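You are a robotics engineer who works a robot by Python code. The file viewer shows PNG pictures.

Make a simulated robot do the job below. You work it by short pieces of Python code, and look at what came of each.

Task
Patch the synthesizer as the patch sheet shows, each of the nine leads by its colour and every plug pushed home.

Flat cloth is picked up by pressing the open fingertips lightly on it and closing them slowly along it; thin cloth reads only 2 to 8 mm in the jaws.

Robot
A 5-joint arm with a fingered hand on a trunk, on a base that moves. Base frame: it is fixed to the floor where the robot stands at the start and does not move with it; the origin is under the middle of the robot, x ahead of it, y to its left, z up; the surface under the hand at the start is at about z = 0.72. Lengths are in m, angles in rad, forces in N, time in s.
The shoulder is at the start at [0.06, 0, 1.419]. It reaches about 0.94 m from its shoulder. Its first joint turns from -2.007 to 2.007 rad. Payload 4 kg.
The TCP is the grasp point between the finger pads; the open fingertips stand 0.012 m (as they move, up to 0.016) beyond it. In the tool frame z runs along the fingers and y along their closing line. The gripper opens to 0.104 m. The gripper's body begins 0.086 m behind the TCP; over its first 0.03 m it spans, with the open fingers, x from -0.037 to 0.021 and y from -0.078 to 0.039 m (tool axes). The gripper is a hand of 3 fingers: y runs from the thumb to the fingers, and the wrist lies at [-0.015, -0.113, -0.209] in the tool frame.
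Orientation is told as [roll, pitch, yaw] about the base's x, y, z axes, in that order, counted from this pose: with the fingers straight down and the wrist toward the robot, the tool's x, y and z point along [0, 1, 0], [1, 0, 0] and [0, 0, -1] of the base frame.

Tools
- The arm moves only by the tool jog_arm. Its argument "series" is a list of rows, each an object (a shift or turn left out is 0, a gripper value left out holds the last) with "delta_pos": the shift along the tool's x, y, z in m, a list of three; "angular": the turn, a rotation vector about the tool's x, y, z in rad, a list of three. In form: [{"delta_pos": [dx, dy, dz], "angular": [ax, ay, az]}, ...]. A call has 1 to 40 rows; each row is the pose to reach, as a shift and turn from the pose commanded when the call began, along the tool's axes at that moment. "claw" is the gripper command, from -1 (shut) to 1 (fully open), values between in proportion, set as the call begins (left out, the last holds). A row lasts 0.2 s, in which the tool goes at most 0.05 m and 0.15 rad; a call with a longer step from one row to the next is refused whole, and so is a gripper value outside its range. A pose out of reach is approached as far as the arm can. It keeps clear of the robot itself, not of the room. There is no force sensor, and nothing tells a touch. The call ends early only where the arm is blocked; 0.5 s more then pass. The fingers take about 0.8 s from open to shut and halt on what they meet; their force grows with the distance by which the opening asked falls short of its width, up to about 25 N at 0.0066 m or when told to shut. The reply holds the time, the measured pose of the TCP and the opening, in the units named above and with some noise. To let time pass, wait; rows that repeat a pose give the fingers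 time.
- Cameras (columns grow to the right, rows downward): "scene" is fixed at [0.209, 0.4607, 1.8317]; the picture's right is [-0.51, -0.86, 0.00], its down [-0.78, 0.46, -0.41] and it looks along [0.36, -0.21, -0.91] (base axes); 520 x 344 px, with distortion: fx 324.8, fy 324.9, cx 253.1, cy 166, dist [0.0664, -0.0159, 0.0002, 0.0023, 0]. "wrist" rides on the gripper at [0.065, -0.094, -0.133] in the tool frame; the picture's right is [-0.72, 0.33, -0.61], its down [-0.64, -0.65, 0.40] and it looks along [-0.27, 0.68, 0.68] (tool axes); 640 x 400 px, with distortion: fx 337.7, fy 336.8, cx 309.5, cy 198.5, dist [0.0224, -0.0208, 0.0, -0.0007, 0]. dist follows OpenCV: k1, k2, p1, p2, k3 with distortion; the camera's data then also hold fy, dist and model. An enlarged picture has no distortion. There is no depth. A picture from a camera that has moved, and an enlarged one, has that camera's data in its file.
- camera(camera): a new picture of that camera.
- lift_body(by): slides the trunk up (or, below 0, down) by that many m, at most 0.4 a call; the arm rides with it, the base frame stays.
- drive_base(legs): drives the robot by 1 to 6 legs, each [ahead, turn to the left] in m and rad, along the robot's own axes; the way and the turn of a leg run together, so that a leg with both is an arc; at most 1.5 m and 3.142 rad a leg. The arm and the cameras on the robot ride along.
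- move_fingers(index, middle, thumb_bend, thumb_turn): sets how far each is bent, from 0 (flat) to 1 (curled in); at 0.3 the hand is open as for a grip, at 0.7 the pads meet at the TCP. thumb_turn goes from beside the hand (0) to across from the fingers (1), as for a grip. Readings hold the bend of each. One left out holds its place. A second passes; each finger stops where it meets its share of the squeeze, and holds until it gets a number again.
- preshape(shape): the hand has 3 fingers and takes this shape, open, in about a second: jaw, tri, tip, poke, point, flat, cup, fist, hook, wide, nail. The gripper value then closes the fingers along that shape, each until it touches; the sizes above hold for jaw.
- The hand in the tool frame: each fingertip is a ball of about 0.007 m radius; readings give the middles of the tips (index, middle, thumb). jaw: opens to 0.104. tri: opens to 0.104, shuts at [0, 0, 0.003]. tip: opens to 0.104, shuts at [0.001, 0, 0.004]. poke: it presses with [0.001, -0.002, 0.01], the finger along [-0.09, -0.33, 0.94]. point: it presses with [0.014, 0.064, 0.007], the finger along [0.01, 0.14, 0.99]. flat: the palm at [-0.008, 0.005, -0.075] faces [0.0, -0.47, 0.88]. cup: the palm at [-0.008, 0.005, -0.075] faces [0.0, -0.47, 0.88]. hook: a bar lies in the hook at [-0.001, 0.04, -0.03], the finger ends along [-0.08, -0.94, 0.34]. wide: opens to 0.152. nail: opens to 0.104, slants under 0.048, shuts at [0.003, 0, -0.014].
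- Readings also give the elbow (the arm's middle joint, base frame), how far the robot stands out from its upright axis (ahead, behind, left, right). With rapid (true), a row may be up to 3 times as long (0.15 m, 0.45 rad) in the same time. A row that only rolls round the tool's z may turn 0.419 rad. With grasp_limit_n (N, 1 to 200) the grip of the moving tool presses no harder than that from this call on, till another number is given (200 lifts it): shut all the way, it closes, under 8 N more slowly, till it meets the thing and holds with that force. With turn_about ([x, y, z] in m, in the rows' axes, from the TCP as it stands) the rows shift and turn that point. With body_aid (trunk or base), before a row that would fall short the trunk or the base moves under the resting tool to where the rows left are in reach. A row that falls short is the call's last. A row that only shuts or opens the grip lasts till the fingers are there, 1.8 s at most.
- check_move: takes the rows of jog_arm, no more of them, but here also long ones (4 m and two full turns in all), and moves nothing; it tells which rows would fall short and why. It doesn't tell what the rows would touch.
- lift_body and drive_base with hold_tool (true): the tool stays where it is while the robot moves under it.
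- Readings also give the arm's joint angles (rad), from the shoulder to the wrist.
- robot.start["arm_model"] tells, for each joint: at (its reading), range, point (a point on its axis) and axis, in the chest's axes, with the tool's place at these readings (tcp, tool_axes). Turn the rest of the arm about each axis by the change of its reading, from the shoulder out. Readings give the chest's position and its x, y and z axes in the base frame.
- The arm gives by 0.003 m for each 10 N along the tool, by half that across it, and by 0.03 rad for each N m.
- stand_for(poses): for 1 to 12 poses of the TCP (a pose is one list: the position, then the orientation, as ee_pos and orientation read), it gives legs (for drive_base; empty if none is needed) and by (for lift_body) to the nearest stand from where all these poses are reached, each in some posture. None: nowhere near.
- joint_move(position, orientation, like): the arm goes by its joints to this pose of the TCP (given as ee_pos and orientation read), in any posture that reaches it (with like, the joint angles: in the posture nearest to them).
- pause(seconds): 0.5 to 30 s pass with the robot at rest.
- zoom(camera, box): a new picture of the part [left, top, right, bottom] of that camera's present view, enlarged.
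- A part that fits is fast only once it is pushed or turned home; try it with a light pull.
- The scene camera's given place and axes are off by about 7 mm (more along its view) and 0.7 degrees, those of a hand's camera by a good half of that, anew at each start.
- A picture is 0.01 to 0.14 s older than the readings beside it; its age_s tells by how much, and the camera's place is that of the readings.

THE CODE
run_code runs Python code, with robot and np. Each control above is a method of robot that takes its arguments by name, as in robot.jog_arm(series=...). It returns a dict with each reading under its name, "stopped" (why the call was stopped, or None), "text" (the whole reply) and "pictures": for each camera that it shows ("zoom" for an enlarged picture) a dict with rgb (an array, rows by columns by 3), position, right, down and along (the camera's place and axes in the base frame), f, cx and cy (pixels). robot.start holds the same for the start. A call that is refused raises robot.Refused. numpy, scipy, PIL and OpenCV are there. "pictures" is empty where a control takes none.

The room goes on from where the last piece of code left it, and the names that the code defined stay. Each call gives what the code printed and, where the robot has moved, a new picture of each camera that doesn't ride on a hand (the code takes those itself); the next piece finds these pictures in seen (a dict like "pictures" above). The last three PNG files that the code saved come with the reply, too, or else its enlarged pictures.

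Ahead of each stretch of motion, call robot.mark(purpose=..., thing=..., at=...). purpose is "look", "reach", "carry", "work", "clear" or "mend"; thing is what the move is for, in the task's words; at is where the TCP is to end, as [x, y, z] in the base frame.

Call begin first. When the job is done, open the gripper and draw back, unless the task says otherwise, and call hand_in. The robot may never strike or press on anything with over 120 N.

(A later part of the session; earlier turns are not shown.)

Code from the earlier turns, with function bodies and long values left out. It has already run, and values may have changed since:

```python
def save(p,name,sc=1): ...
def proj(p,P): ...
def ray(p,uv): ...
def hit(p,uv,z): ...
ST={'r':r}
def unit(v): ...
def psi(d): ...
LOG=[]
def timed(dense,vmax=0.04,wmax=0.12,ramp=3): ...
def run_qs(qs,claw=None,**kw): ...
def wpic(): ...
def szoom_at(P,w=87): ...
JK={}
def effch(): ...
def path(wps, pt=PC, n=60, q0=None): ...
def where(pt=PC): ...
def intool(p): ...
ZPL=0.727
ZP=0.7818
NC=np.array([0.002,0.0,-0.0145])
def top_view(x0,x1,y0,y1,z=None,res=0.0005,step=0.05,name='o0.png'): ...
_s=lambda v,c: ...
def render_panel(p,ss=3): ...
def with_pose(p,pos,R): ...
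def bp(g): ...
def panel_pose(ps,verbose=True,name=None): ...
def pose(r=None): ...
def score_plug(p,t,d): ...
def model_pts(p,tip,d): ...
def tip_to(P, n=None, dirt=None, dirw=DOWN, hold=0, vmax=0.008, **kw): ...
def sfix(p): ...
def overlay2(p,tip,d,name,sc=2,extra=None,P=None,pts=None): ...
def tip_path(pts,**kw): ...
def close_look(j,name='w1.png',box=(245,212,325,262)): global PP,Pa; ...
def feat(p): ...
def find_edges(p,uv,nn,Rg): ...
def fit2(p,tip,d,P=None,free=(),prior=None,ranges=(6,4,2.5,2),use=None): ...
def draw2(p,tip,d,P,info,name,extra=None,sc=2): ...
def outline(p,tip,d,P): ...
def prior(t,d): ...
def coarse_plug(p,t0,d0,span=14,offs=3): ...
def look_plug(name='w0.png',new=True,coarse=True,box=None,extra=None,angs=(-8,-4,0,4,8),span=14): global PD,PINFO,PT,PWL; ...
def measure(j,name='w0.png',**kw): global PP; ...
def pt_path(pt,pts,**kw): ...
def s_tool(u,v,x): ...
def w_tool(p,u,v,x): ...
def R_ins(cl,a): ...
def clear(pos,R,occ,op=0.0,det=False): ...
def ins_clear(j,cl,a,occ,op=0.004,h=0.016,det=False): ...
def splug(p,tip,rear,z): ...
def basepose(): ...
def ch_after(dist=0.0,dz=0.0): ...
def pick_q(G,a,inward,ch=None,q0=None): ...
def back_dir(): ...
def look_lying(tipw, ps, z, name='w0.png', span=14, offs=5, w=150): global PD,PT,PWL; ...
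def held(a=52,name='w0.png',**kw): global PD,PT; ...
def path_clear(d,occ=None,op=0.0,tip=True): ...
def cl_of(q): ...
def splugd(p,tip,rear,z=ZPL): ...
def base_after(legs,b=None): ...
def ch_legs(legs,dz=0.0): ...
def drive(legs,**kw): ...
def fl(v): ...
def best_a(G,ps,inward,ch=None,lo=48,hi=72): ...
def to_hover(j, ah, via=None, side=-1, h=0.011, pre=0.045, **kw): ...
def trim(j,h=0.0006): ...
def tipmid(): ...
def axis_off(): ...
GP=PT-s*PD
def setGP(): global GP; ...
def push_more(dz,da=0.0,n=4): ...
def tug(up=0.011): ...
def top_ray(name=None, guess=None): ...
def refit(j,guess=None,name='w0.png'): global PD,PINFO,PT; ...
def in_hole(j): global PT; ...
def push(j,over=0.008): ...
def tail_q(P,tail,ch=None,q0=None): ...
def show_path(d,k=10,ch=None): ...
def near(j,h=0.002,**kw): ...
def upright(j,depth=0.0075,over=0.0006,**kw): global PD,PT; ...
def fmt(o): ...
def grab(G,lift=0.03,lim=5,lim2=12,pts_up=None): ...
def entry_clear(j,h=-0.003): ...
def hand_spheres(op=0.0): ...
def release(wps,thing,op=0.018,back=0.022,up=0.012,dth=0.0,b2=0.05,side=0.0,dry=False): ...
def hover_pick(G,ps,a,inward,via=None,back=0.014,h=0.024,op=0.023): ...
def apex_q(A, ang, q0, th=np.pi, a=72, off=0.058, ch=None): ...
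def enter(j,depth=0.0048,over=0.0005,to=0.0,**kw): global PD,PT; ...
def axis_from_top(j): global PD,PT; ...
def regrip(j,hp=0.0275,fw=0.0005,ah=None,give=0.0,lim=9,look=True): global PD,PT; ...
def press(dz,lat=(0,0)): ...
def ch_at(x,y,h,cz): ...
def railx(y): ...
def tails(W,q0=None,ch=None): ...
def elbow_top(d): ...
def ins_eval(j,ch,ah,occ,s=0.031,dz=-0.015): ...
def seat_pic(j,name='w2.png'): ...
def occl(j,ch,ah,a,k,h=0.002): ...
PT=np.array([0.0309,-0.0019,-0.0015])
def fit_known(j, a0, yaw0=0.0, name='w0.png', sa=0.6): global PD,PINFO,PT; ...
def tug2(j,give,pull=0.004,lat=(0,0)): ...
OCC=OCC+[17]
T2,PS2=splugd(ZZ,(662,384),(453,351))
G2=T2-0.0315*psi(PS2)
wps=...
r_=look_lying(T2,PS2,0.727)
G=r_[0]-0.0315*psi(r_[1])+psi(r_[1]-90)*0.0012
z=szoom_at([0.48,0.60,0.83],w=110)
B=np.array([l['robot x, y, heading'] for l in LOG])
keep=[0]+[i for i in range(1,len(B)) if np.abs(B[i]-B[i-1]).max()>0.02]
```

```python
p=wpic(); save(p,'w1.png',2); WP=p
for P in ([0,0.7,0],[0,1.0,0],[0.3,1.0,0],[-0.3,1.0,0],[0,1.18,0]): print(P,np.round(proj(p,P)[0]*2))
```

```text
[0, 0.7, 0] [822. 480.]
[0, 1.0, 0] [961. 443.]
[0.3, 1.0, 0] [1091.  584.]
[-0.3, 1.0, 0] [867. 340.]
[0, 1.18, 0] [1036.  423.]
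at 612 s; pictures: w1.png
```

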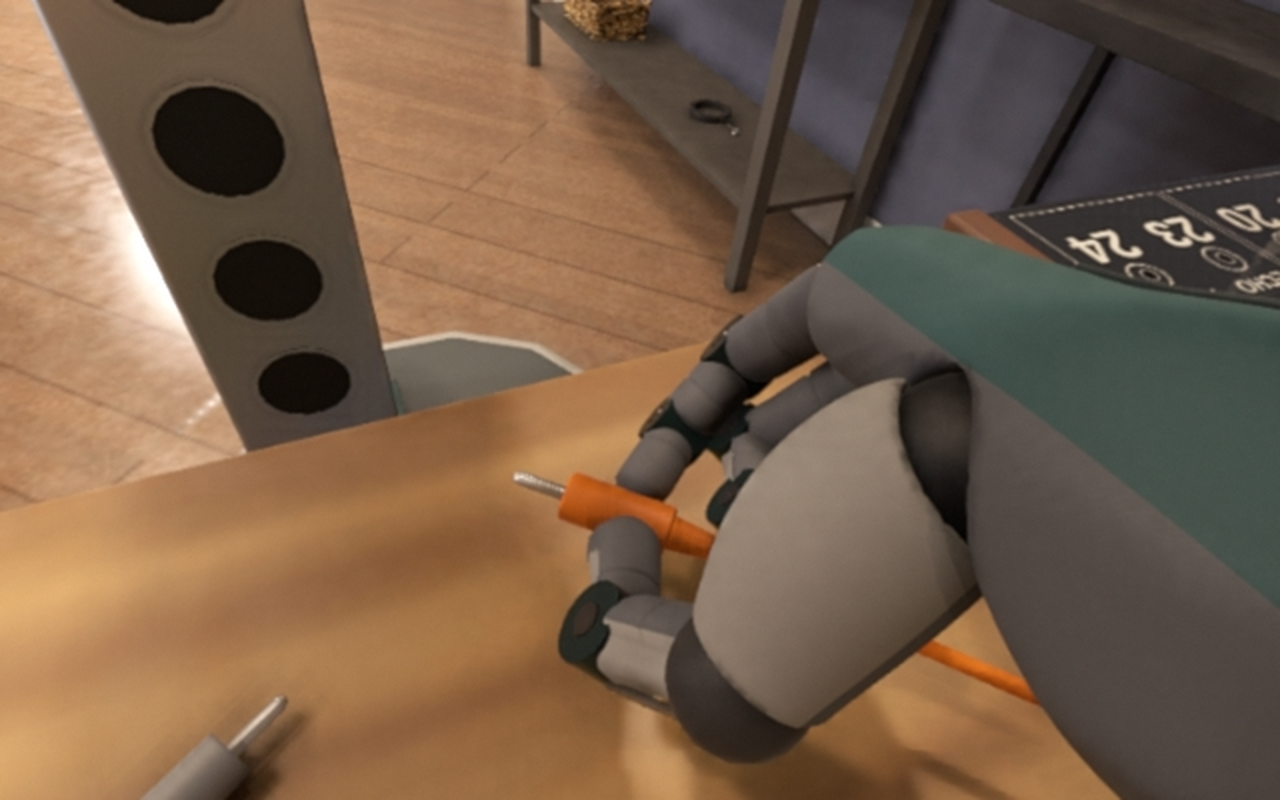

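```python
print(np.round(hit(WP,np.array([[736,290],[533,66]])/2,0.0),3))
for zz in (0.72,0.75,0.8): print(zz,np.round(hit(WP,np.array([[1280,110],[1000,5]])/2,zz),3))
```

```text
[[-0.532  0.805  0.   ]
 [-1.915  0.701  0.   ]]
0.72 [[ 0.221  0.73   0.72 ]
 [-0.033  0.681  0.72 ]]
0.75 [[0.275 0.614 0.75 ]
 [0.066 0.573 0.75 ]]
0.8 [[0.366 0.419 0.8  ]
 [0.232 0.393 0.8  ]]
at 612 s; pictures: none, as the robot has not moved
```

```python
def cam_at(t):
    l=min(LOG,key=lambda l:abs(l['t']-t)); pos,R=pose(l); return with_pose(intool(WP),pos,R) if False else with_pose(WP,pos,R)
def plane(c,a,b):
    d=ray(c,np.array([a,b])/2); n=unit(np.cross(d[0],d[1])); return n,n@c['position'],d
cs=[(cam_at(394.8),(362,25),(900,192)),(cam_at(513.9),(816,38),(1195,282)),(cam_at(612.5),(1000,5),(1280,110))]
pl=[plane(*c) for c in cs]
for xx in (0.0,0.3):
    Am=np.array([[n[1],n[2]] for n,o,d in pl]); b=np.array([o-n[0]*xx for n,o,d in pl]); s=np.linalg.lstsq(Am,b,rcond=None)[0]; print(xx,np.round(s,3),np.round(Am@s-b,4))
o1,d1=cs[0][0]['position'],pl[0][2][0]; o2,d2=cs[1][0]['position'],pl[1][2][0]
t=np.linalg.lstsq(np.c_[d1,-d2],o2-o1,rcond=None)[0]; print(np.round(o1+t[0]*d1,3),np.round(o2+t[1]*d2,3))
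```

```text
0.0 [0.913 0.672] [-0.0108  0.0138 -0.003 ]
0.3 [0.942 0.681] [-0.0185  0.0238 -0.0053]
[-0.377  0.854  0.671] [-0.377  0.854  0.672]
at 612 s; pictures: none, as the robot has not moved
```

```python
robot.mark(purpose='carry',thing="orange lead's second plug to jack 2",at=fl(JK[2]+[0,0,0.03]))
via=[(np.array([0.445,0.125,0.84]),3.75,-2.15),(np.array([0.445,0.155,0.95]),3.35,-1.6),(np.array([0.445,0.185,1.015]),np.pi,-1.0)]
d=path(via,pt=NC); path_clear(d); show_path(d,12)
run_qs(timed(d))
drive([[0.155,0.0]],hold_tool=True)
z=szoom_at([0.48,0.33,0.88],w=170); save(z,'s1.png',2)
```

```text
least clearance (np.float64(0.0716), 'panel', 0) lowest tip 0.0023
[0.446 0.112 0.758] tail [ 0.62  0.78 -0.06] [ 1.62  1.33  0.95  1.74 -2.26] th 4.01
[0.445 0.123 0.83 ] tail [0.66 0.75 0.04] [ 1.6   0.99  1.29  1.5  -2.17] th 3.78
[0.445 0.136 0.889] tail [0.74 0.66 0.11] [ 1.57  0.76  1.48  1.33 -1.97] th 3.57
[0.445 0.151 0.94 ] tail [0.86 0.46 0.22] [ 1.55  0.58  1.59  1.21 -1.67] th 3.38
[0.445 0.168 0.983] tail [0.92 0.21 0.33] [ 1.52  0.46  1.64  1.14 -1.34] th 3.24
[0.445 0.185 1.015] tail [ 0.9  -0.09  0.43] [ 1.51  0.37  1.66  1.11 -1.  ] th 3.14
t 615.9 stopped None pos [0.4455, 0.1767, 1.0034] ori [0.006, 0.647, 1.103] open 0.0055 q [ 1.508  0.382  1.646  1.117 -0.998] tips [0.0034, 0.0085, -0.0134] [0.0024, -0.0133, -0.0148] base [-0.0177, 0.0903, 1.611] cz 1.0604
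t 619.4 stopped None pos [0.4456, 0.1735, 1.0023] ori [0.006, 0.647, 1.103] open 0.0061 q [ 1.817  0.422  1.587  1.136 -1.307] tips [0.0035, 0.0095, -0.0142] [0.0024, -0.0133, -0.0148] base [-0.0204, 0.2431, 1.609] cz 1.0603
at 619 s; pictures: scene, s1.png
```

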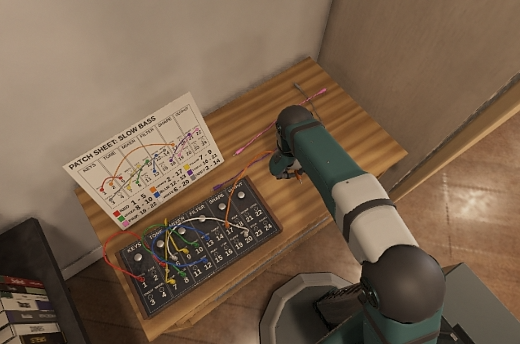

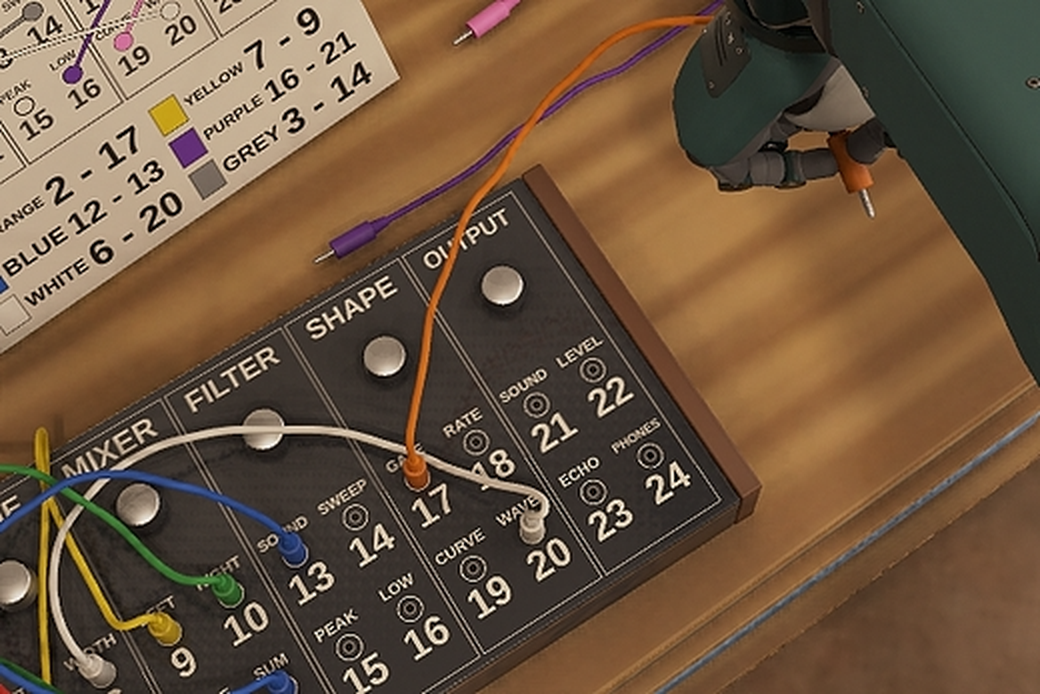

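```python
drive([[0.43,0.0]])
z=szoom_at([0.48,0.55,0.86],w=170); save(z,'s1.png',2)
save(wpic(),'w1.png',2); look_plug(span=24); print(axis_off())
```

```text
t 622.1 stopped None pos [0.4278, 0.622, 1.003] ori [0.005, 0.645, 1.111] open 0.0061 q [ 1.815  0.422  1.588  1.134 -1.307] tips [0.0035, 0.0095, -0.0142] [0.0024, -0.0133, -0.0148] base [-0.0386, 0.6862, 1.615] cz 1.0606
tip [ 0.03   -0.003   0.0014] a 60.5 yaw -0.6 tau -6.9 rb 5.93 [23, 16, 20, 0, 5, 6, 14, 3] alts [(57, -7.4, 0.3), (55, -7.9, 1.2), (55, -8.6, 1.2), (55, -8.5, 1.2), (55, -8.6, 1.2)]
(np.float64(0.031439677790650794), array([-0.00026975, -0.00078183,  0.00046051]))
at 622 s; pictures: scene, s1.png, w1.png, w0.png
```

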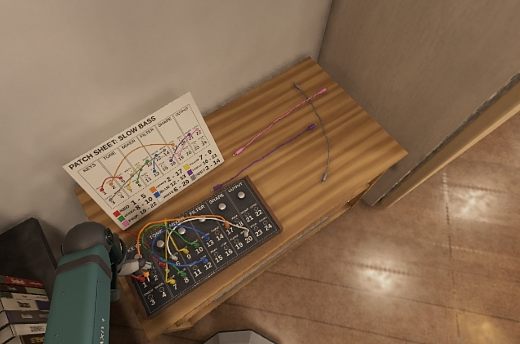

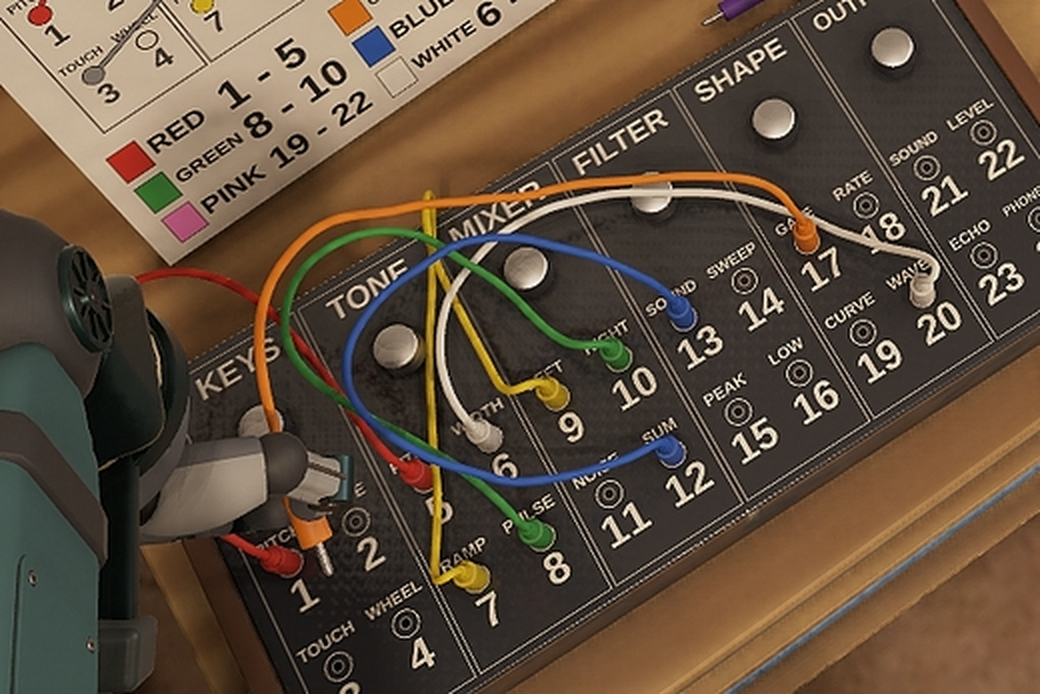

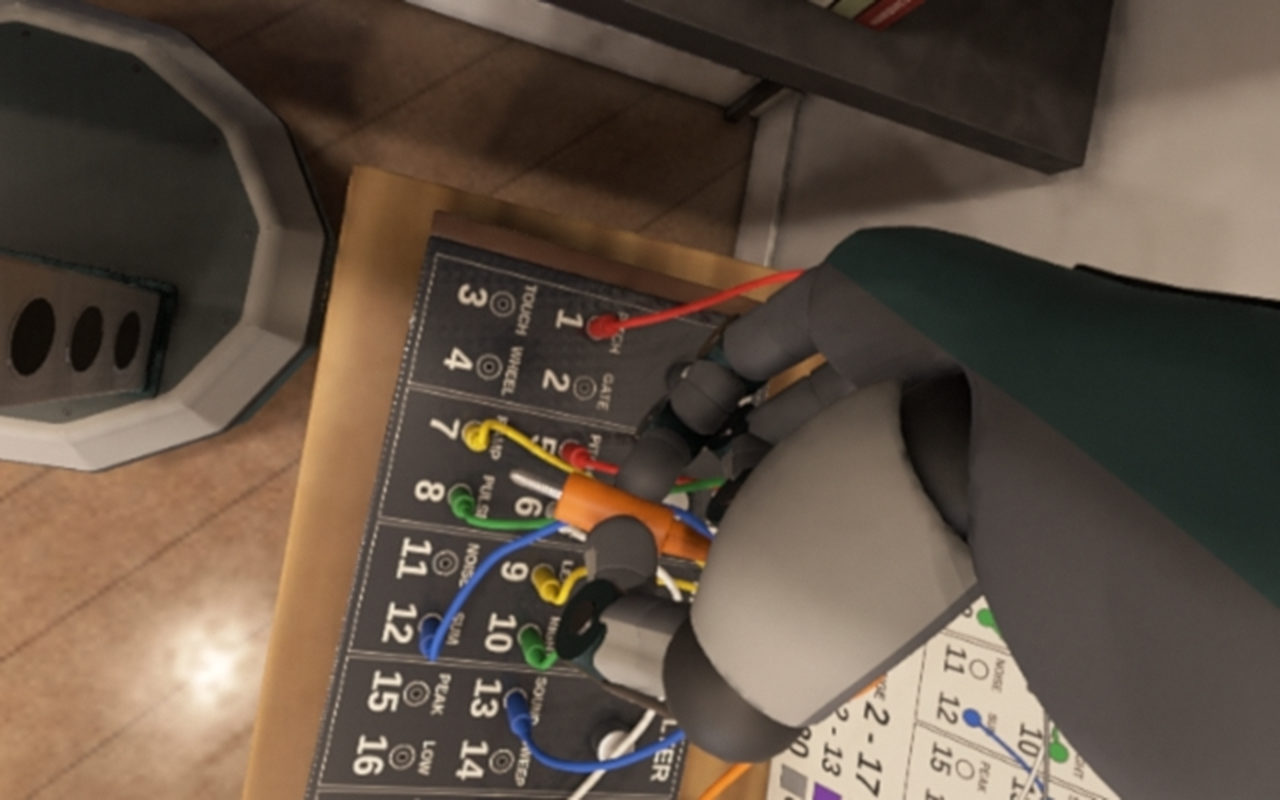

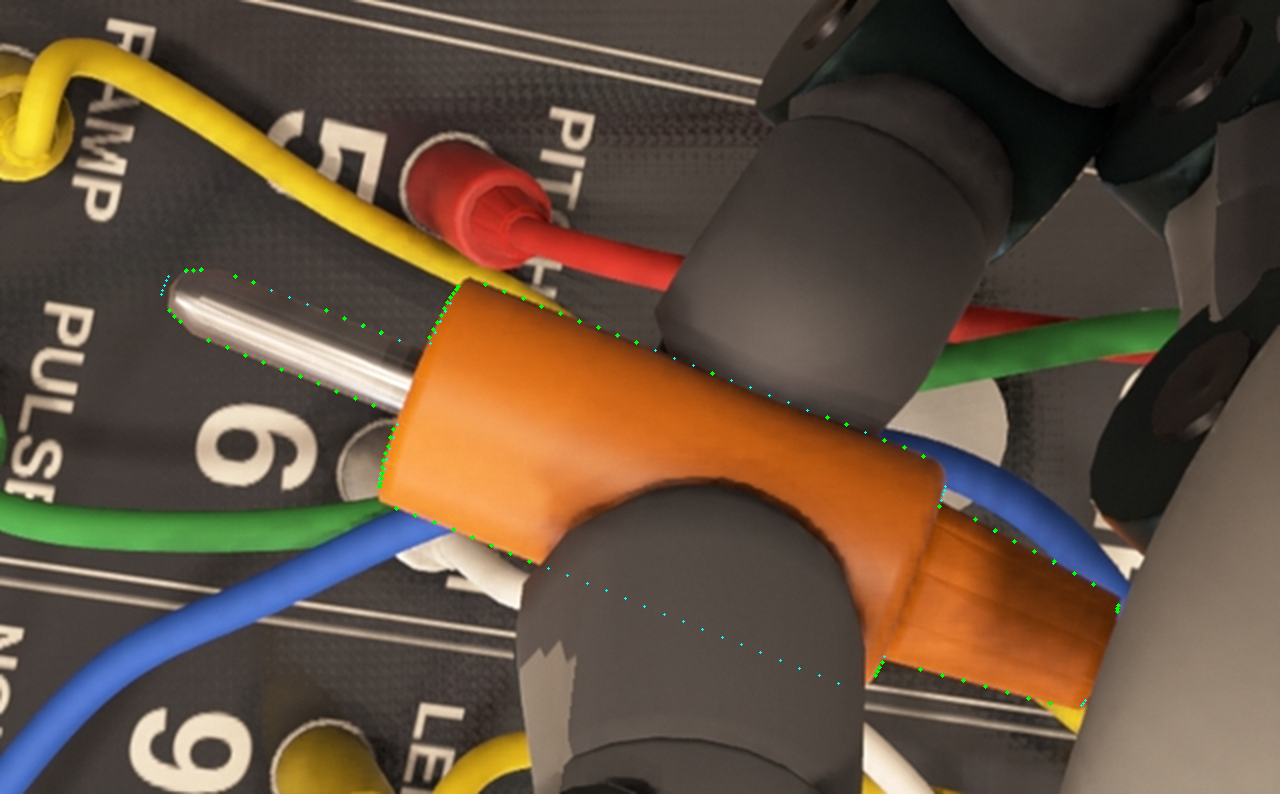

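```python
print(ins_eval(2,effch(),50,OCC))
e=to_hover(2,50,via=[(np.array([0.452,0.652,0.94]),2.6,-1.22)],side=-0.2)
print(axis_off()); entry_clear(2)
save(wpic(),'w1.png',2)
z=szoom_at([0.48,0.55,0.86],w=170); save(z,'s1.png',2)
```

```text
ah 50 q [ 1.76  0.75  2.26 -0.91 -1.11] e 0.000 cl 37.5 {7: 18.4, 1: 5.7, 'panel': 7.3} open {7: 16.2, 1: 7.5, 5: 19.7, 'panel': 7.3}
least clearance (np.float64(0.0179), 5, 59) lowest tip 0.0110
cl 37.0
t 625.0 stopped None pos [0.4793, 0.6424, 0.8173] ori [-0.875, -0.001, 0.64] open 0.0052 q [ 1.77   0.668  2.278 -0.84  -1.103] tips [0.0037, 0.007, -0.0141] [0.0029, -0.0118, -0.0151] base [-0.0386, 0.686, 1.615] cz 1.0606
panel: n 284 in 279 med 0.13 dx [ 3.7 -0.4  1.  -3.8  3.3 -2.2] sd [0.02 0.02 0.02 0.27 0.28 0.24]
tip [ 0.0296 -0.0027  0.0019] a 62.5 yaw -1.4 tau -4.7 rb 5.94 [26, 20, 20, 0, 9, 6, 13, 0] alts [(68, -5.0, 0.1), (63, -6.0, -1.7), (63, -6.0, -1.7), (63, -6.0, -1.9), (57, 2.4, -3.5)]
tip - jack [-0.05 -4.05 12.69] axis [-0.148  0.158 -0.976] tilt 12.5
(np.float64(0.030926168256876135), array([-0.00115557,  0.00044536,  0.00224557]))
at entry {1: 11.6, 5: 16.0, 'panel': 19.9}
seated {7: 19.5, 1: 5.9, 'panel': 6.7}
at 625 s; pictures: scene, w0.png, w1.png, s1.png
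```

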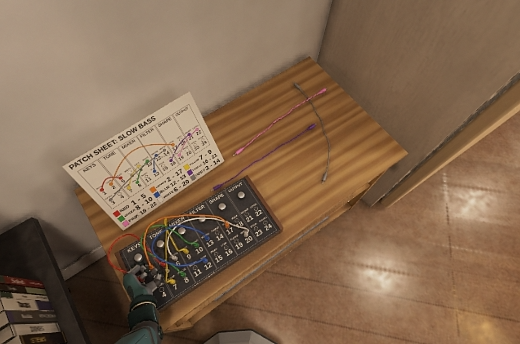

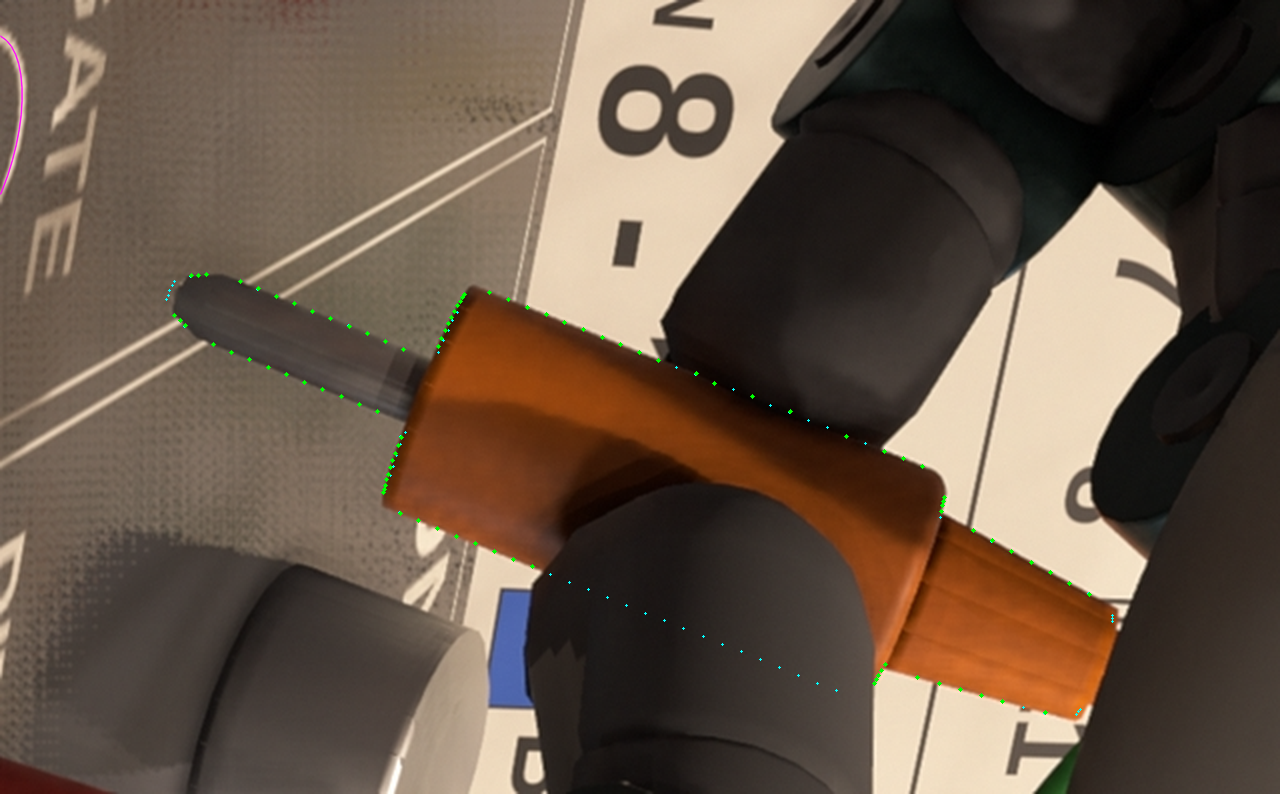

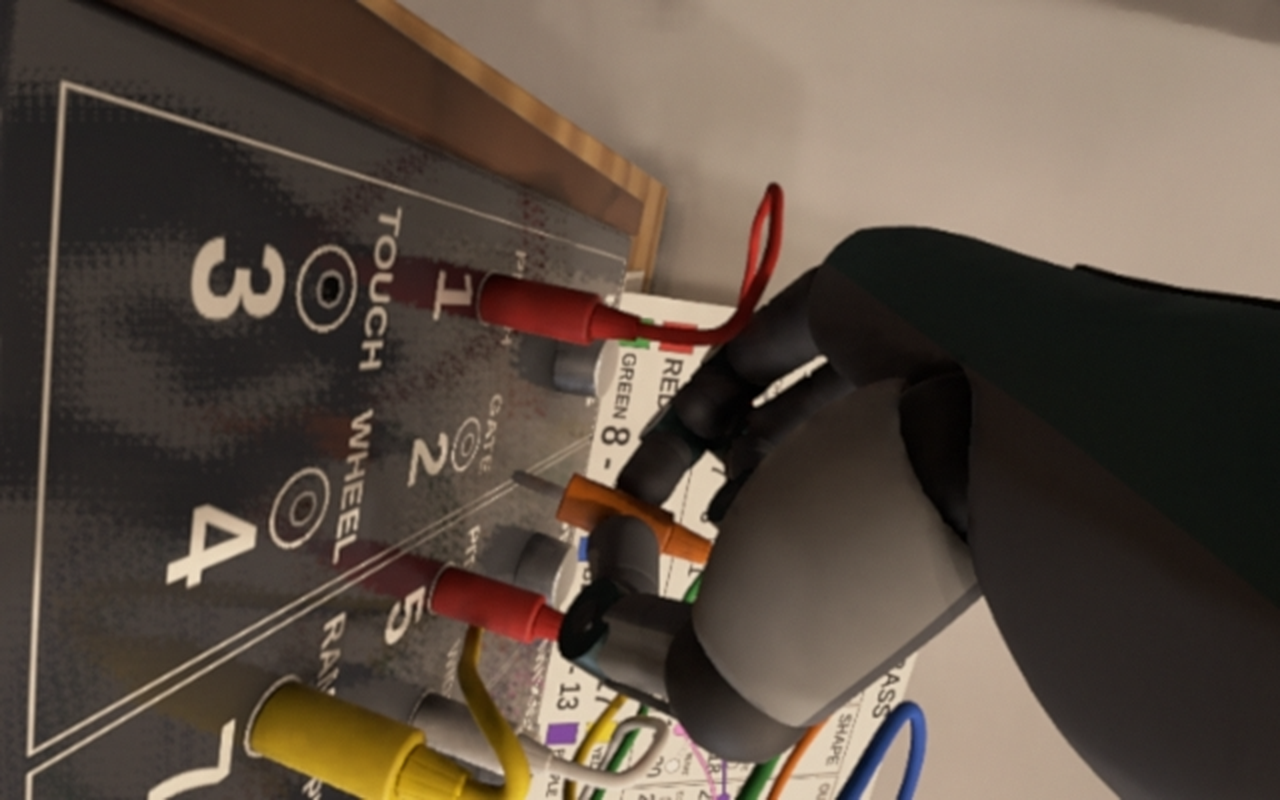

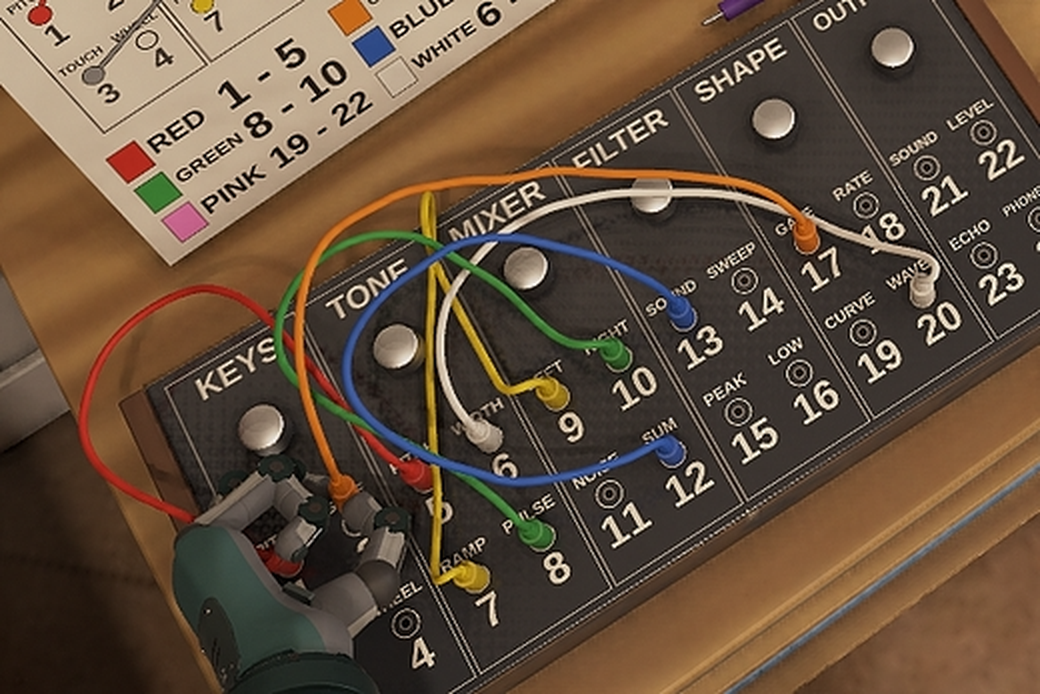

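```python
def near(j,h=0.002,bias=(0,0),**kw):
    p0=where(PT); P=JK[j]+np.r_[bias,h]
    tip_path([p0+(P-p0)*np.array([min(1,s*1.25),min(1,s*1.25),s]) for s in (0.5,0.85,1.0)],**kw)
    e=measure(j,angs=(-8,-4,0,4,8),span=8); print(axis_off()); return e
e=near(2,bias=(0,-0.0008))
```

```text
t 626.4 stopped None pos [0.4803, 0.6472, 0.8062] ori [-0.873, -0.001, 0.65] open 0.0045 q [ 1.759  0.703  2.267 -0.862 -1.101] tips [0.0025, 0.0087, -0.0137] [0.0029, -0.0118, -0.0151] base [-0.0386, 0.686, 1.615] cz 1.0606
panel: n 281 in 276 med 0.14 dx [ 3.5 -0.3  1.9 -1.8  2.  -2. ] sd [0.03 0.02 0.02 0.27 0.27 0.26]
tip [ 0.0295 -0.0051  0.0015] a 62.9 yaw -4.1 tau -2.6 rb 5.90 [27, 20, 20, 0, 3, 11, 14, 6] alts [(73, -2.8, -0.0), (72, -3.1, 0.0), (71, -2.5, -0.1), (71, -2.5, -0.1), (69, -1.0, -1.5)]
tip - jack [-1.27 -0.38  1.95] axis [-0.192  0.135 -0.972] tilt 13.6
(np.float64(0.03131501267468147), array([-0.00098294, -0.0012845 ,  0.00171997]))
at 627 s; pictures: scene, w0.png
```

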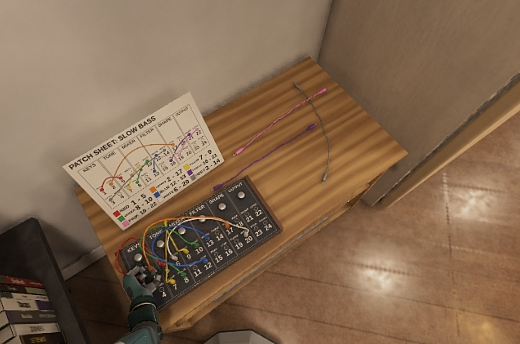

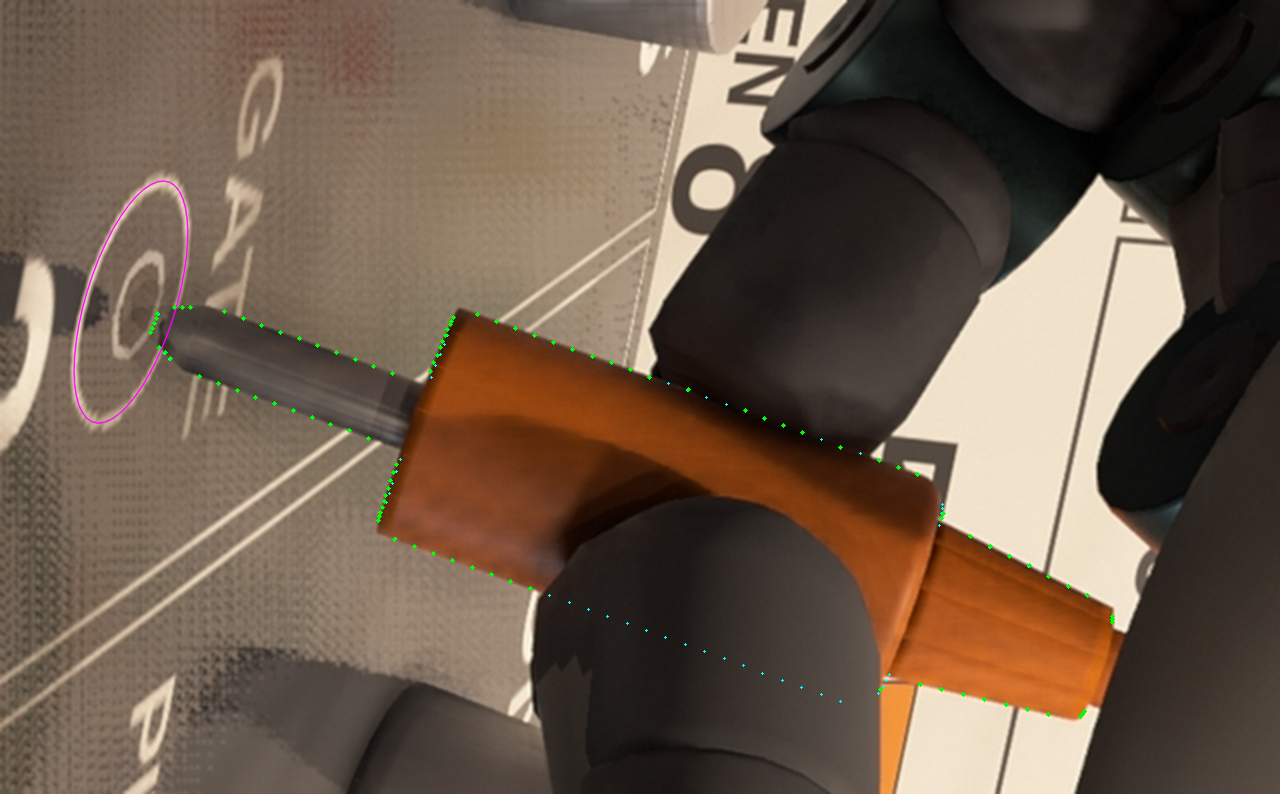

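```python
robot.mark(purpose='work',thing="orange plug into jack 2",at=fl(pose()[0]+[-0.004,0.004,-0.018]))
e=enter(2,depth=0.0052)
```

```text
t 628.9 stopped None pos [0.4759, 0.6528, 0.8009] ori [-0.873, -0.001, 0.66] open 0.0034 q [ 1.751  0.717  2.279 -0.888 -1.103] tips [0.0039, 0.0079, -0.0129] [0.0026, -0.0113, -0.0153] base [-0.0386, 0.686, 1.615] cz 1.0606
panel: n 234 in 230 med 0.14 dx [ 2.3 -1.3  1.6 -3.7  2.1 -2.1] sd [0.04 0.02 0.02 0.3  0.3  0.34]
tip [ 0.0254 -0.0043  0.0062] a 51.9 yaw -4.3 tau -11.4 rb 5.90 [22, 18, 20, 0, 8, 2, 14, 3] alts [(65, -11.5, 0.0), (65, -11.5, 0.0), (64, -13.3, 0.3), (60, -14.4, 1.5), (56, -7.3, -2.6)]
tip - jack [-1.49  0.41 -3.83] axis [-0.079 -0.02  -0.997] tilt 4.7
pinch-jack [ 0.1  0.7 26.5] (np.float64(0.030126395661330435), array([-0.00144492, -0.00035187,  0.00179804]))
at 629 s; pictures: scene, w0.png
```

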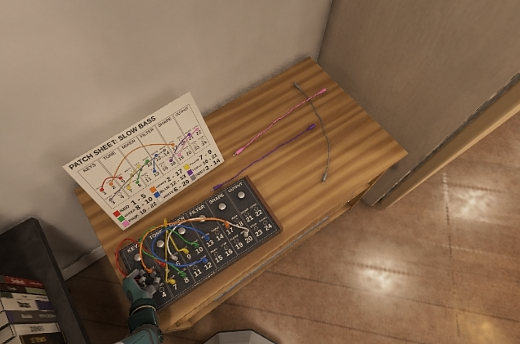

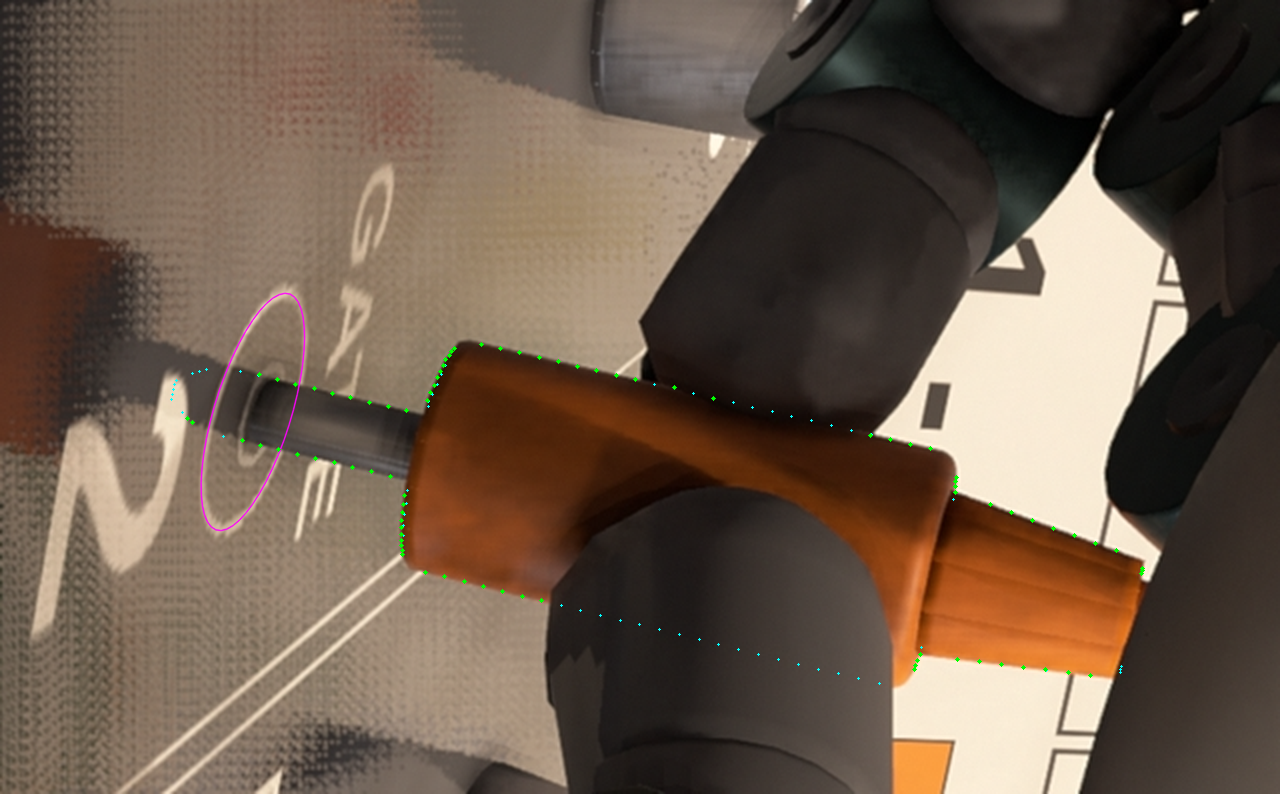

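```python
def push(j,over=0.008,dn=0.0012):
    in_hole(j); s=setGP(); g0=where(GP); lat=unit(PWL['down']*[1,1,0])*dn; end=JK[j]+[0,0,s-0.014-over]+lat; z0=where(GP)[2]-pose(ST['r'])[0][2]
    pts=[g0]+[g0+(end-g0)*np.array([min(1,2*t),min(1,2*t),t]) for t in (0.18,0.38,0.58,0.76,0.9,1.0)]
    pt_path(GP,pts,grasp_limit_n=25)
    h=pose()[0][2]+z0-ZP; ST['give']=h-(end[2]-ZP); print('pinch height %.1f give %.1f'%(h*1e3,ST['give']*1e3)); seat_pic(j)
push(2,over=0.009)
```

```text
fit off by [-1.3  0.5] (np.float64(0.03002961187618206), array([-0.00212558,  0.00042663,  0.00276062]))
t 630.7 stopped None pos [0.4749, 0.6513, 0.7891] ori [-0.875, -0.009, 0.657] open 0.0035 q [ 1.752  0.763  2.264 -0.925 -1.1  ] tips [0.0028, 0.0089, -0.0116] [0.0005, -0.0115, -0.016] base [-0.0386, 0.686, 1.615] cz 1.0613
pinch height 14.3 give 7.3
at 631 s; pictures: scene, w2.png
```

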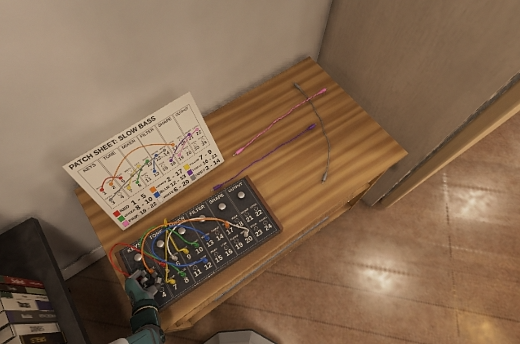

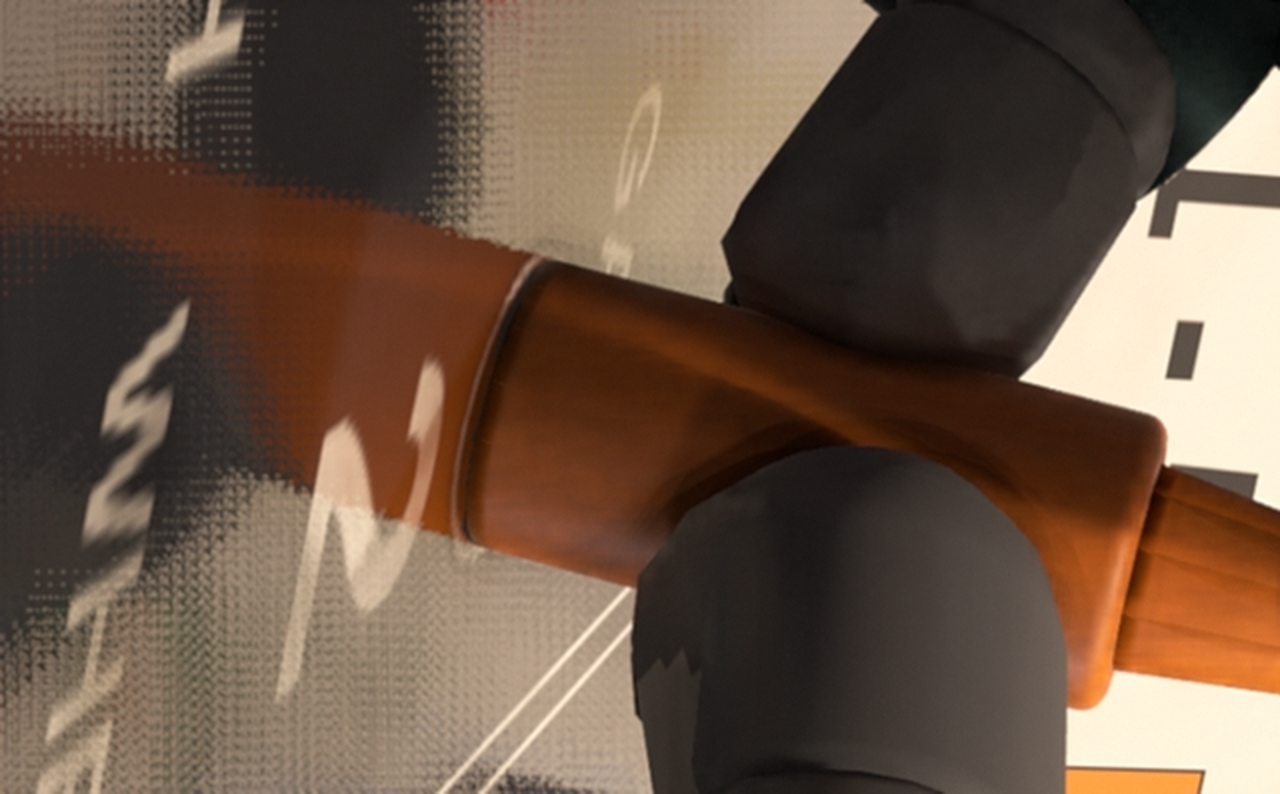

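```python
tug2(2,0.0073)
OCC=OCC+[2]
top_view(0.34,0.92,-0.34,0.44,res=0.0006)
z=szoom_at([0.72,0.215,ZPL],w=50); save(z,'s0.png',2); ZZ=z
```

```text
t 632.1 stopped None pos [0.4728, 0.65, 0.79] ori [-0.873, 0.005, 0.657] open 0.0045 q [ 1.756  0.745  2.278 -0.911 -1.108] tips [0.003, 0.0102, -0.0115] [0.0034, -0.0104, -0.0153] base [-0.0386, 0.6861, 1.615] cz 1.0616
rose 0.9 mm
at 632 s; pictures: scene, w2.png, o0.png, s0.png
```

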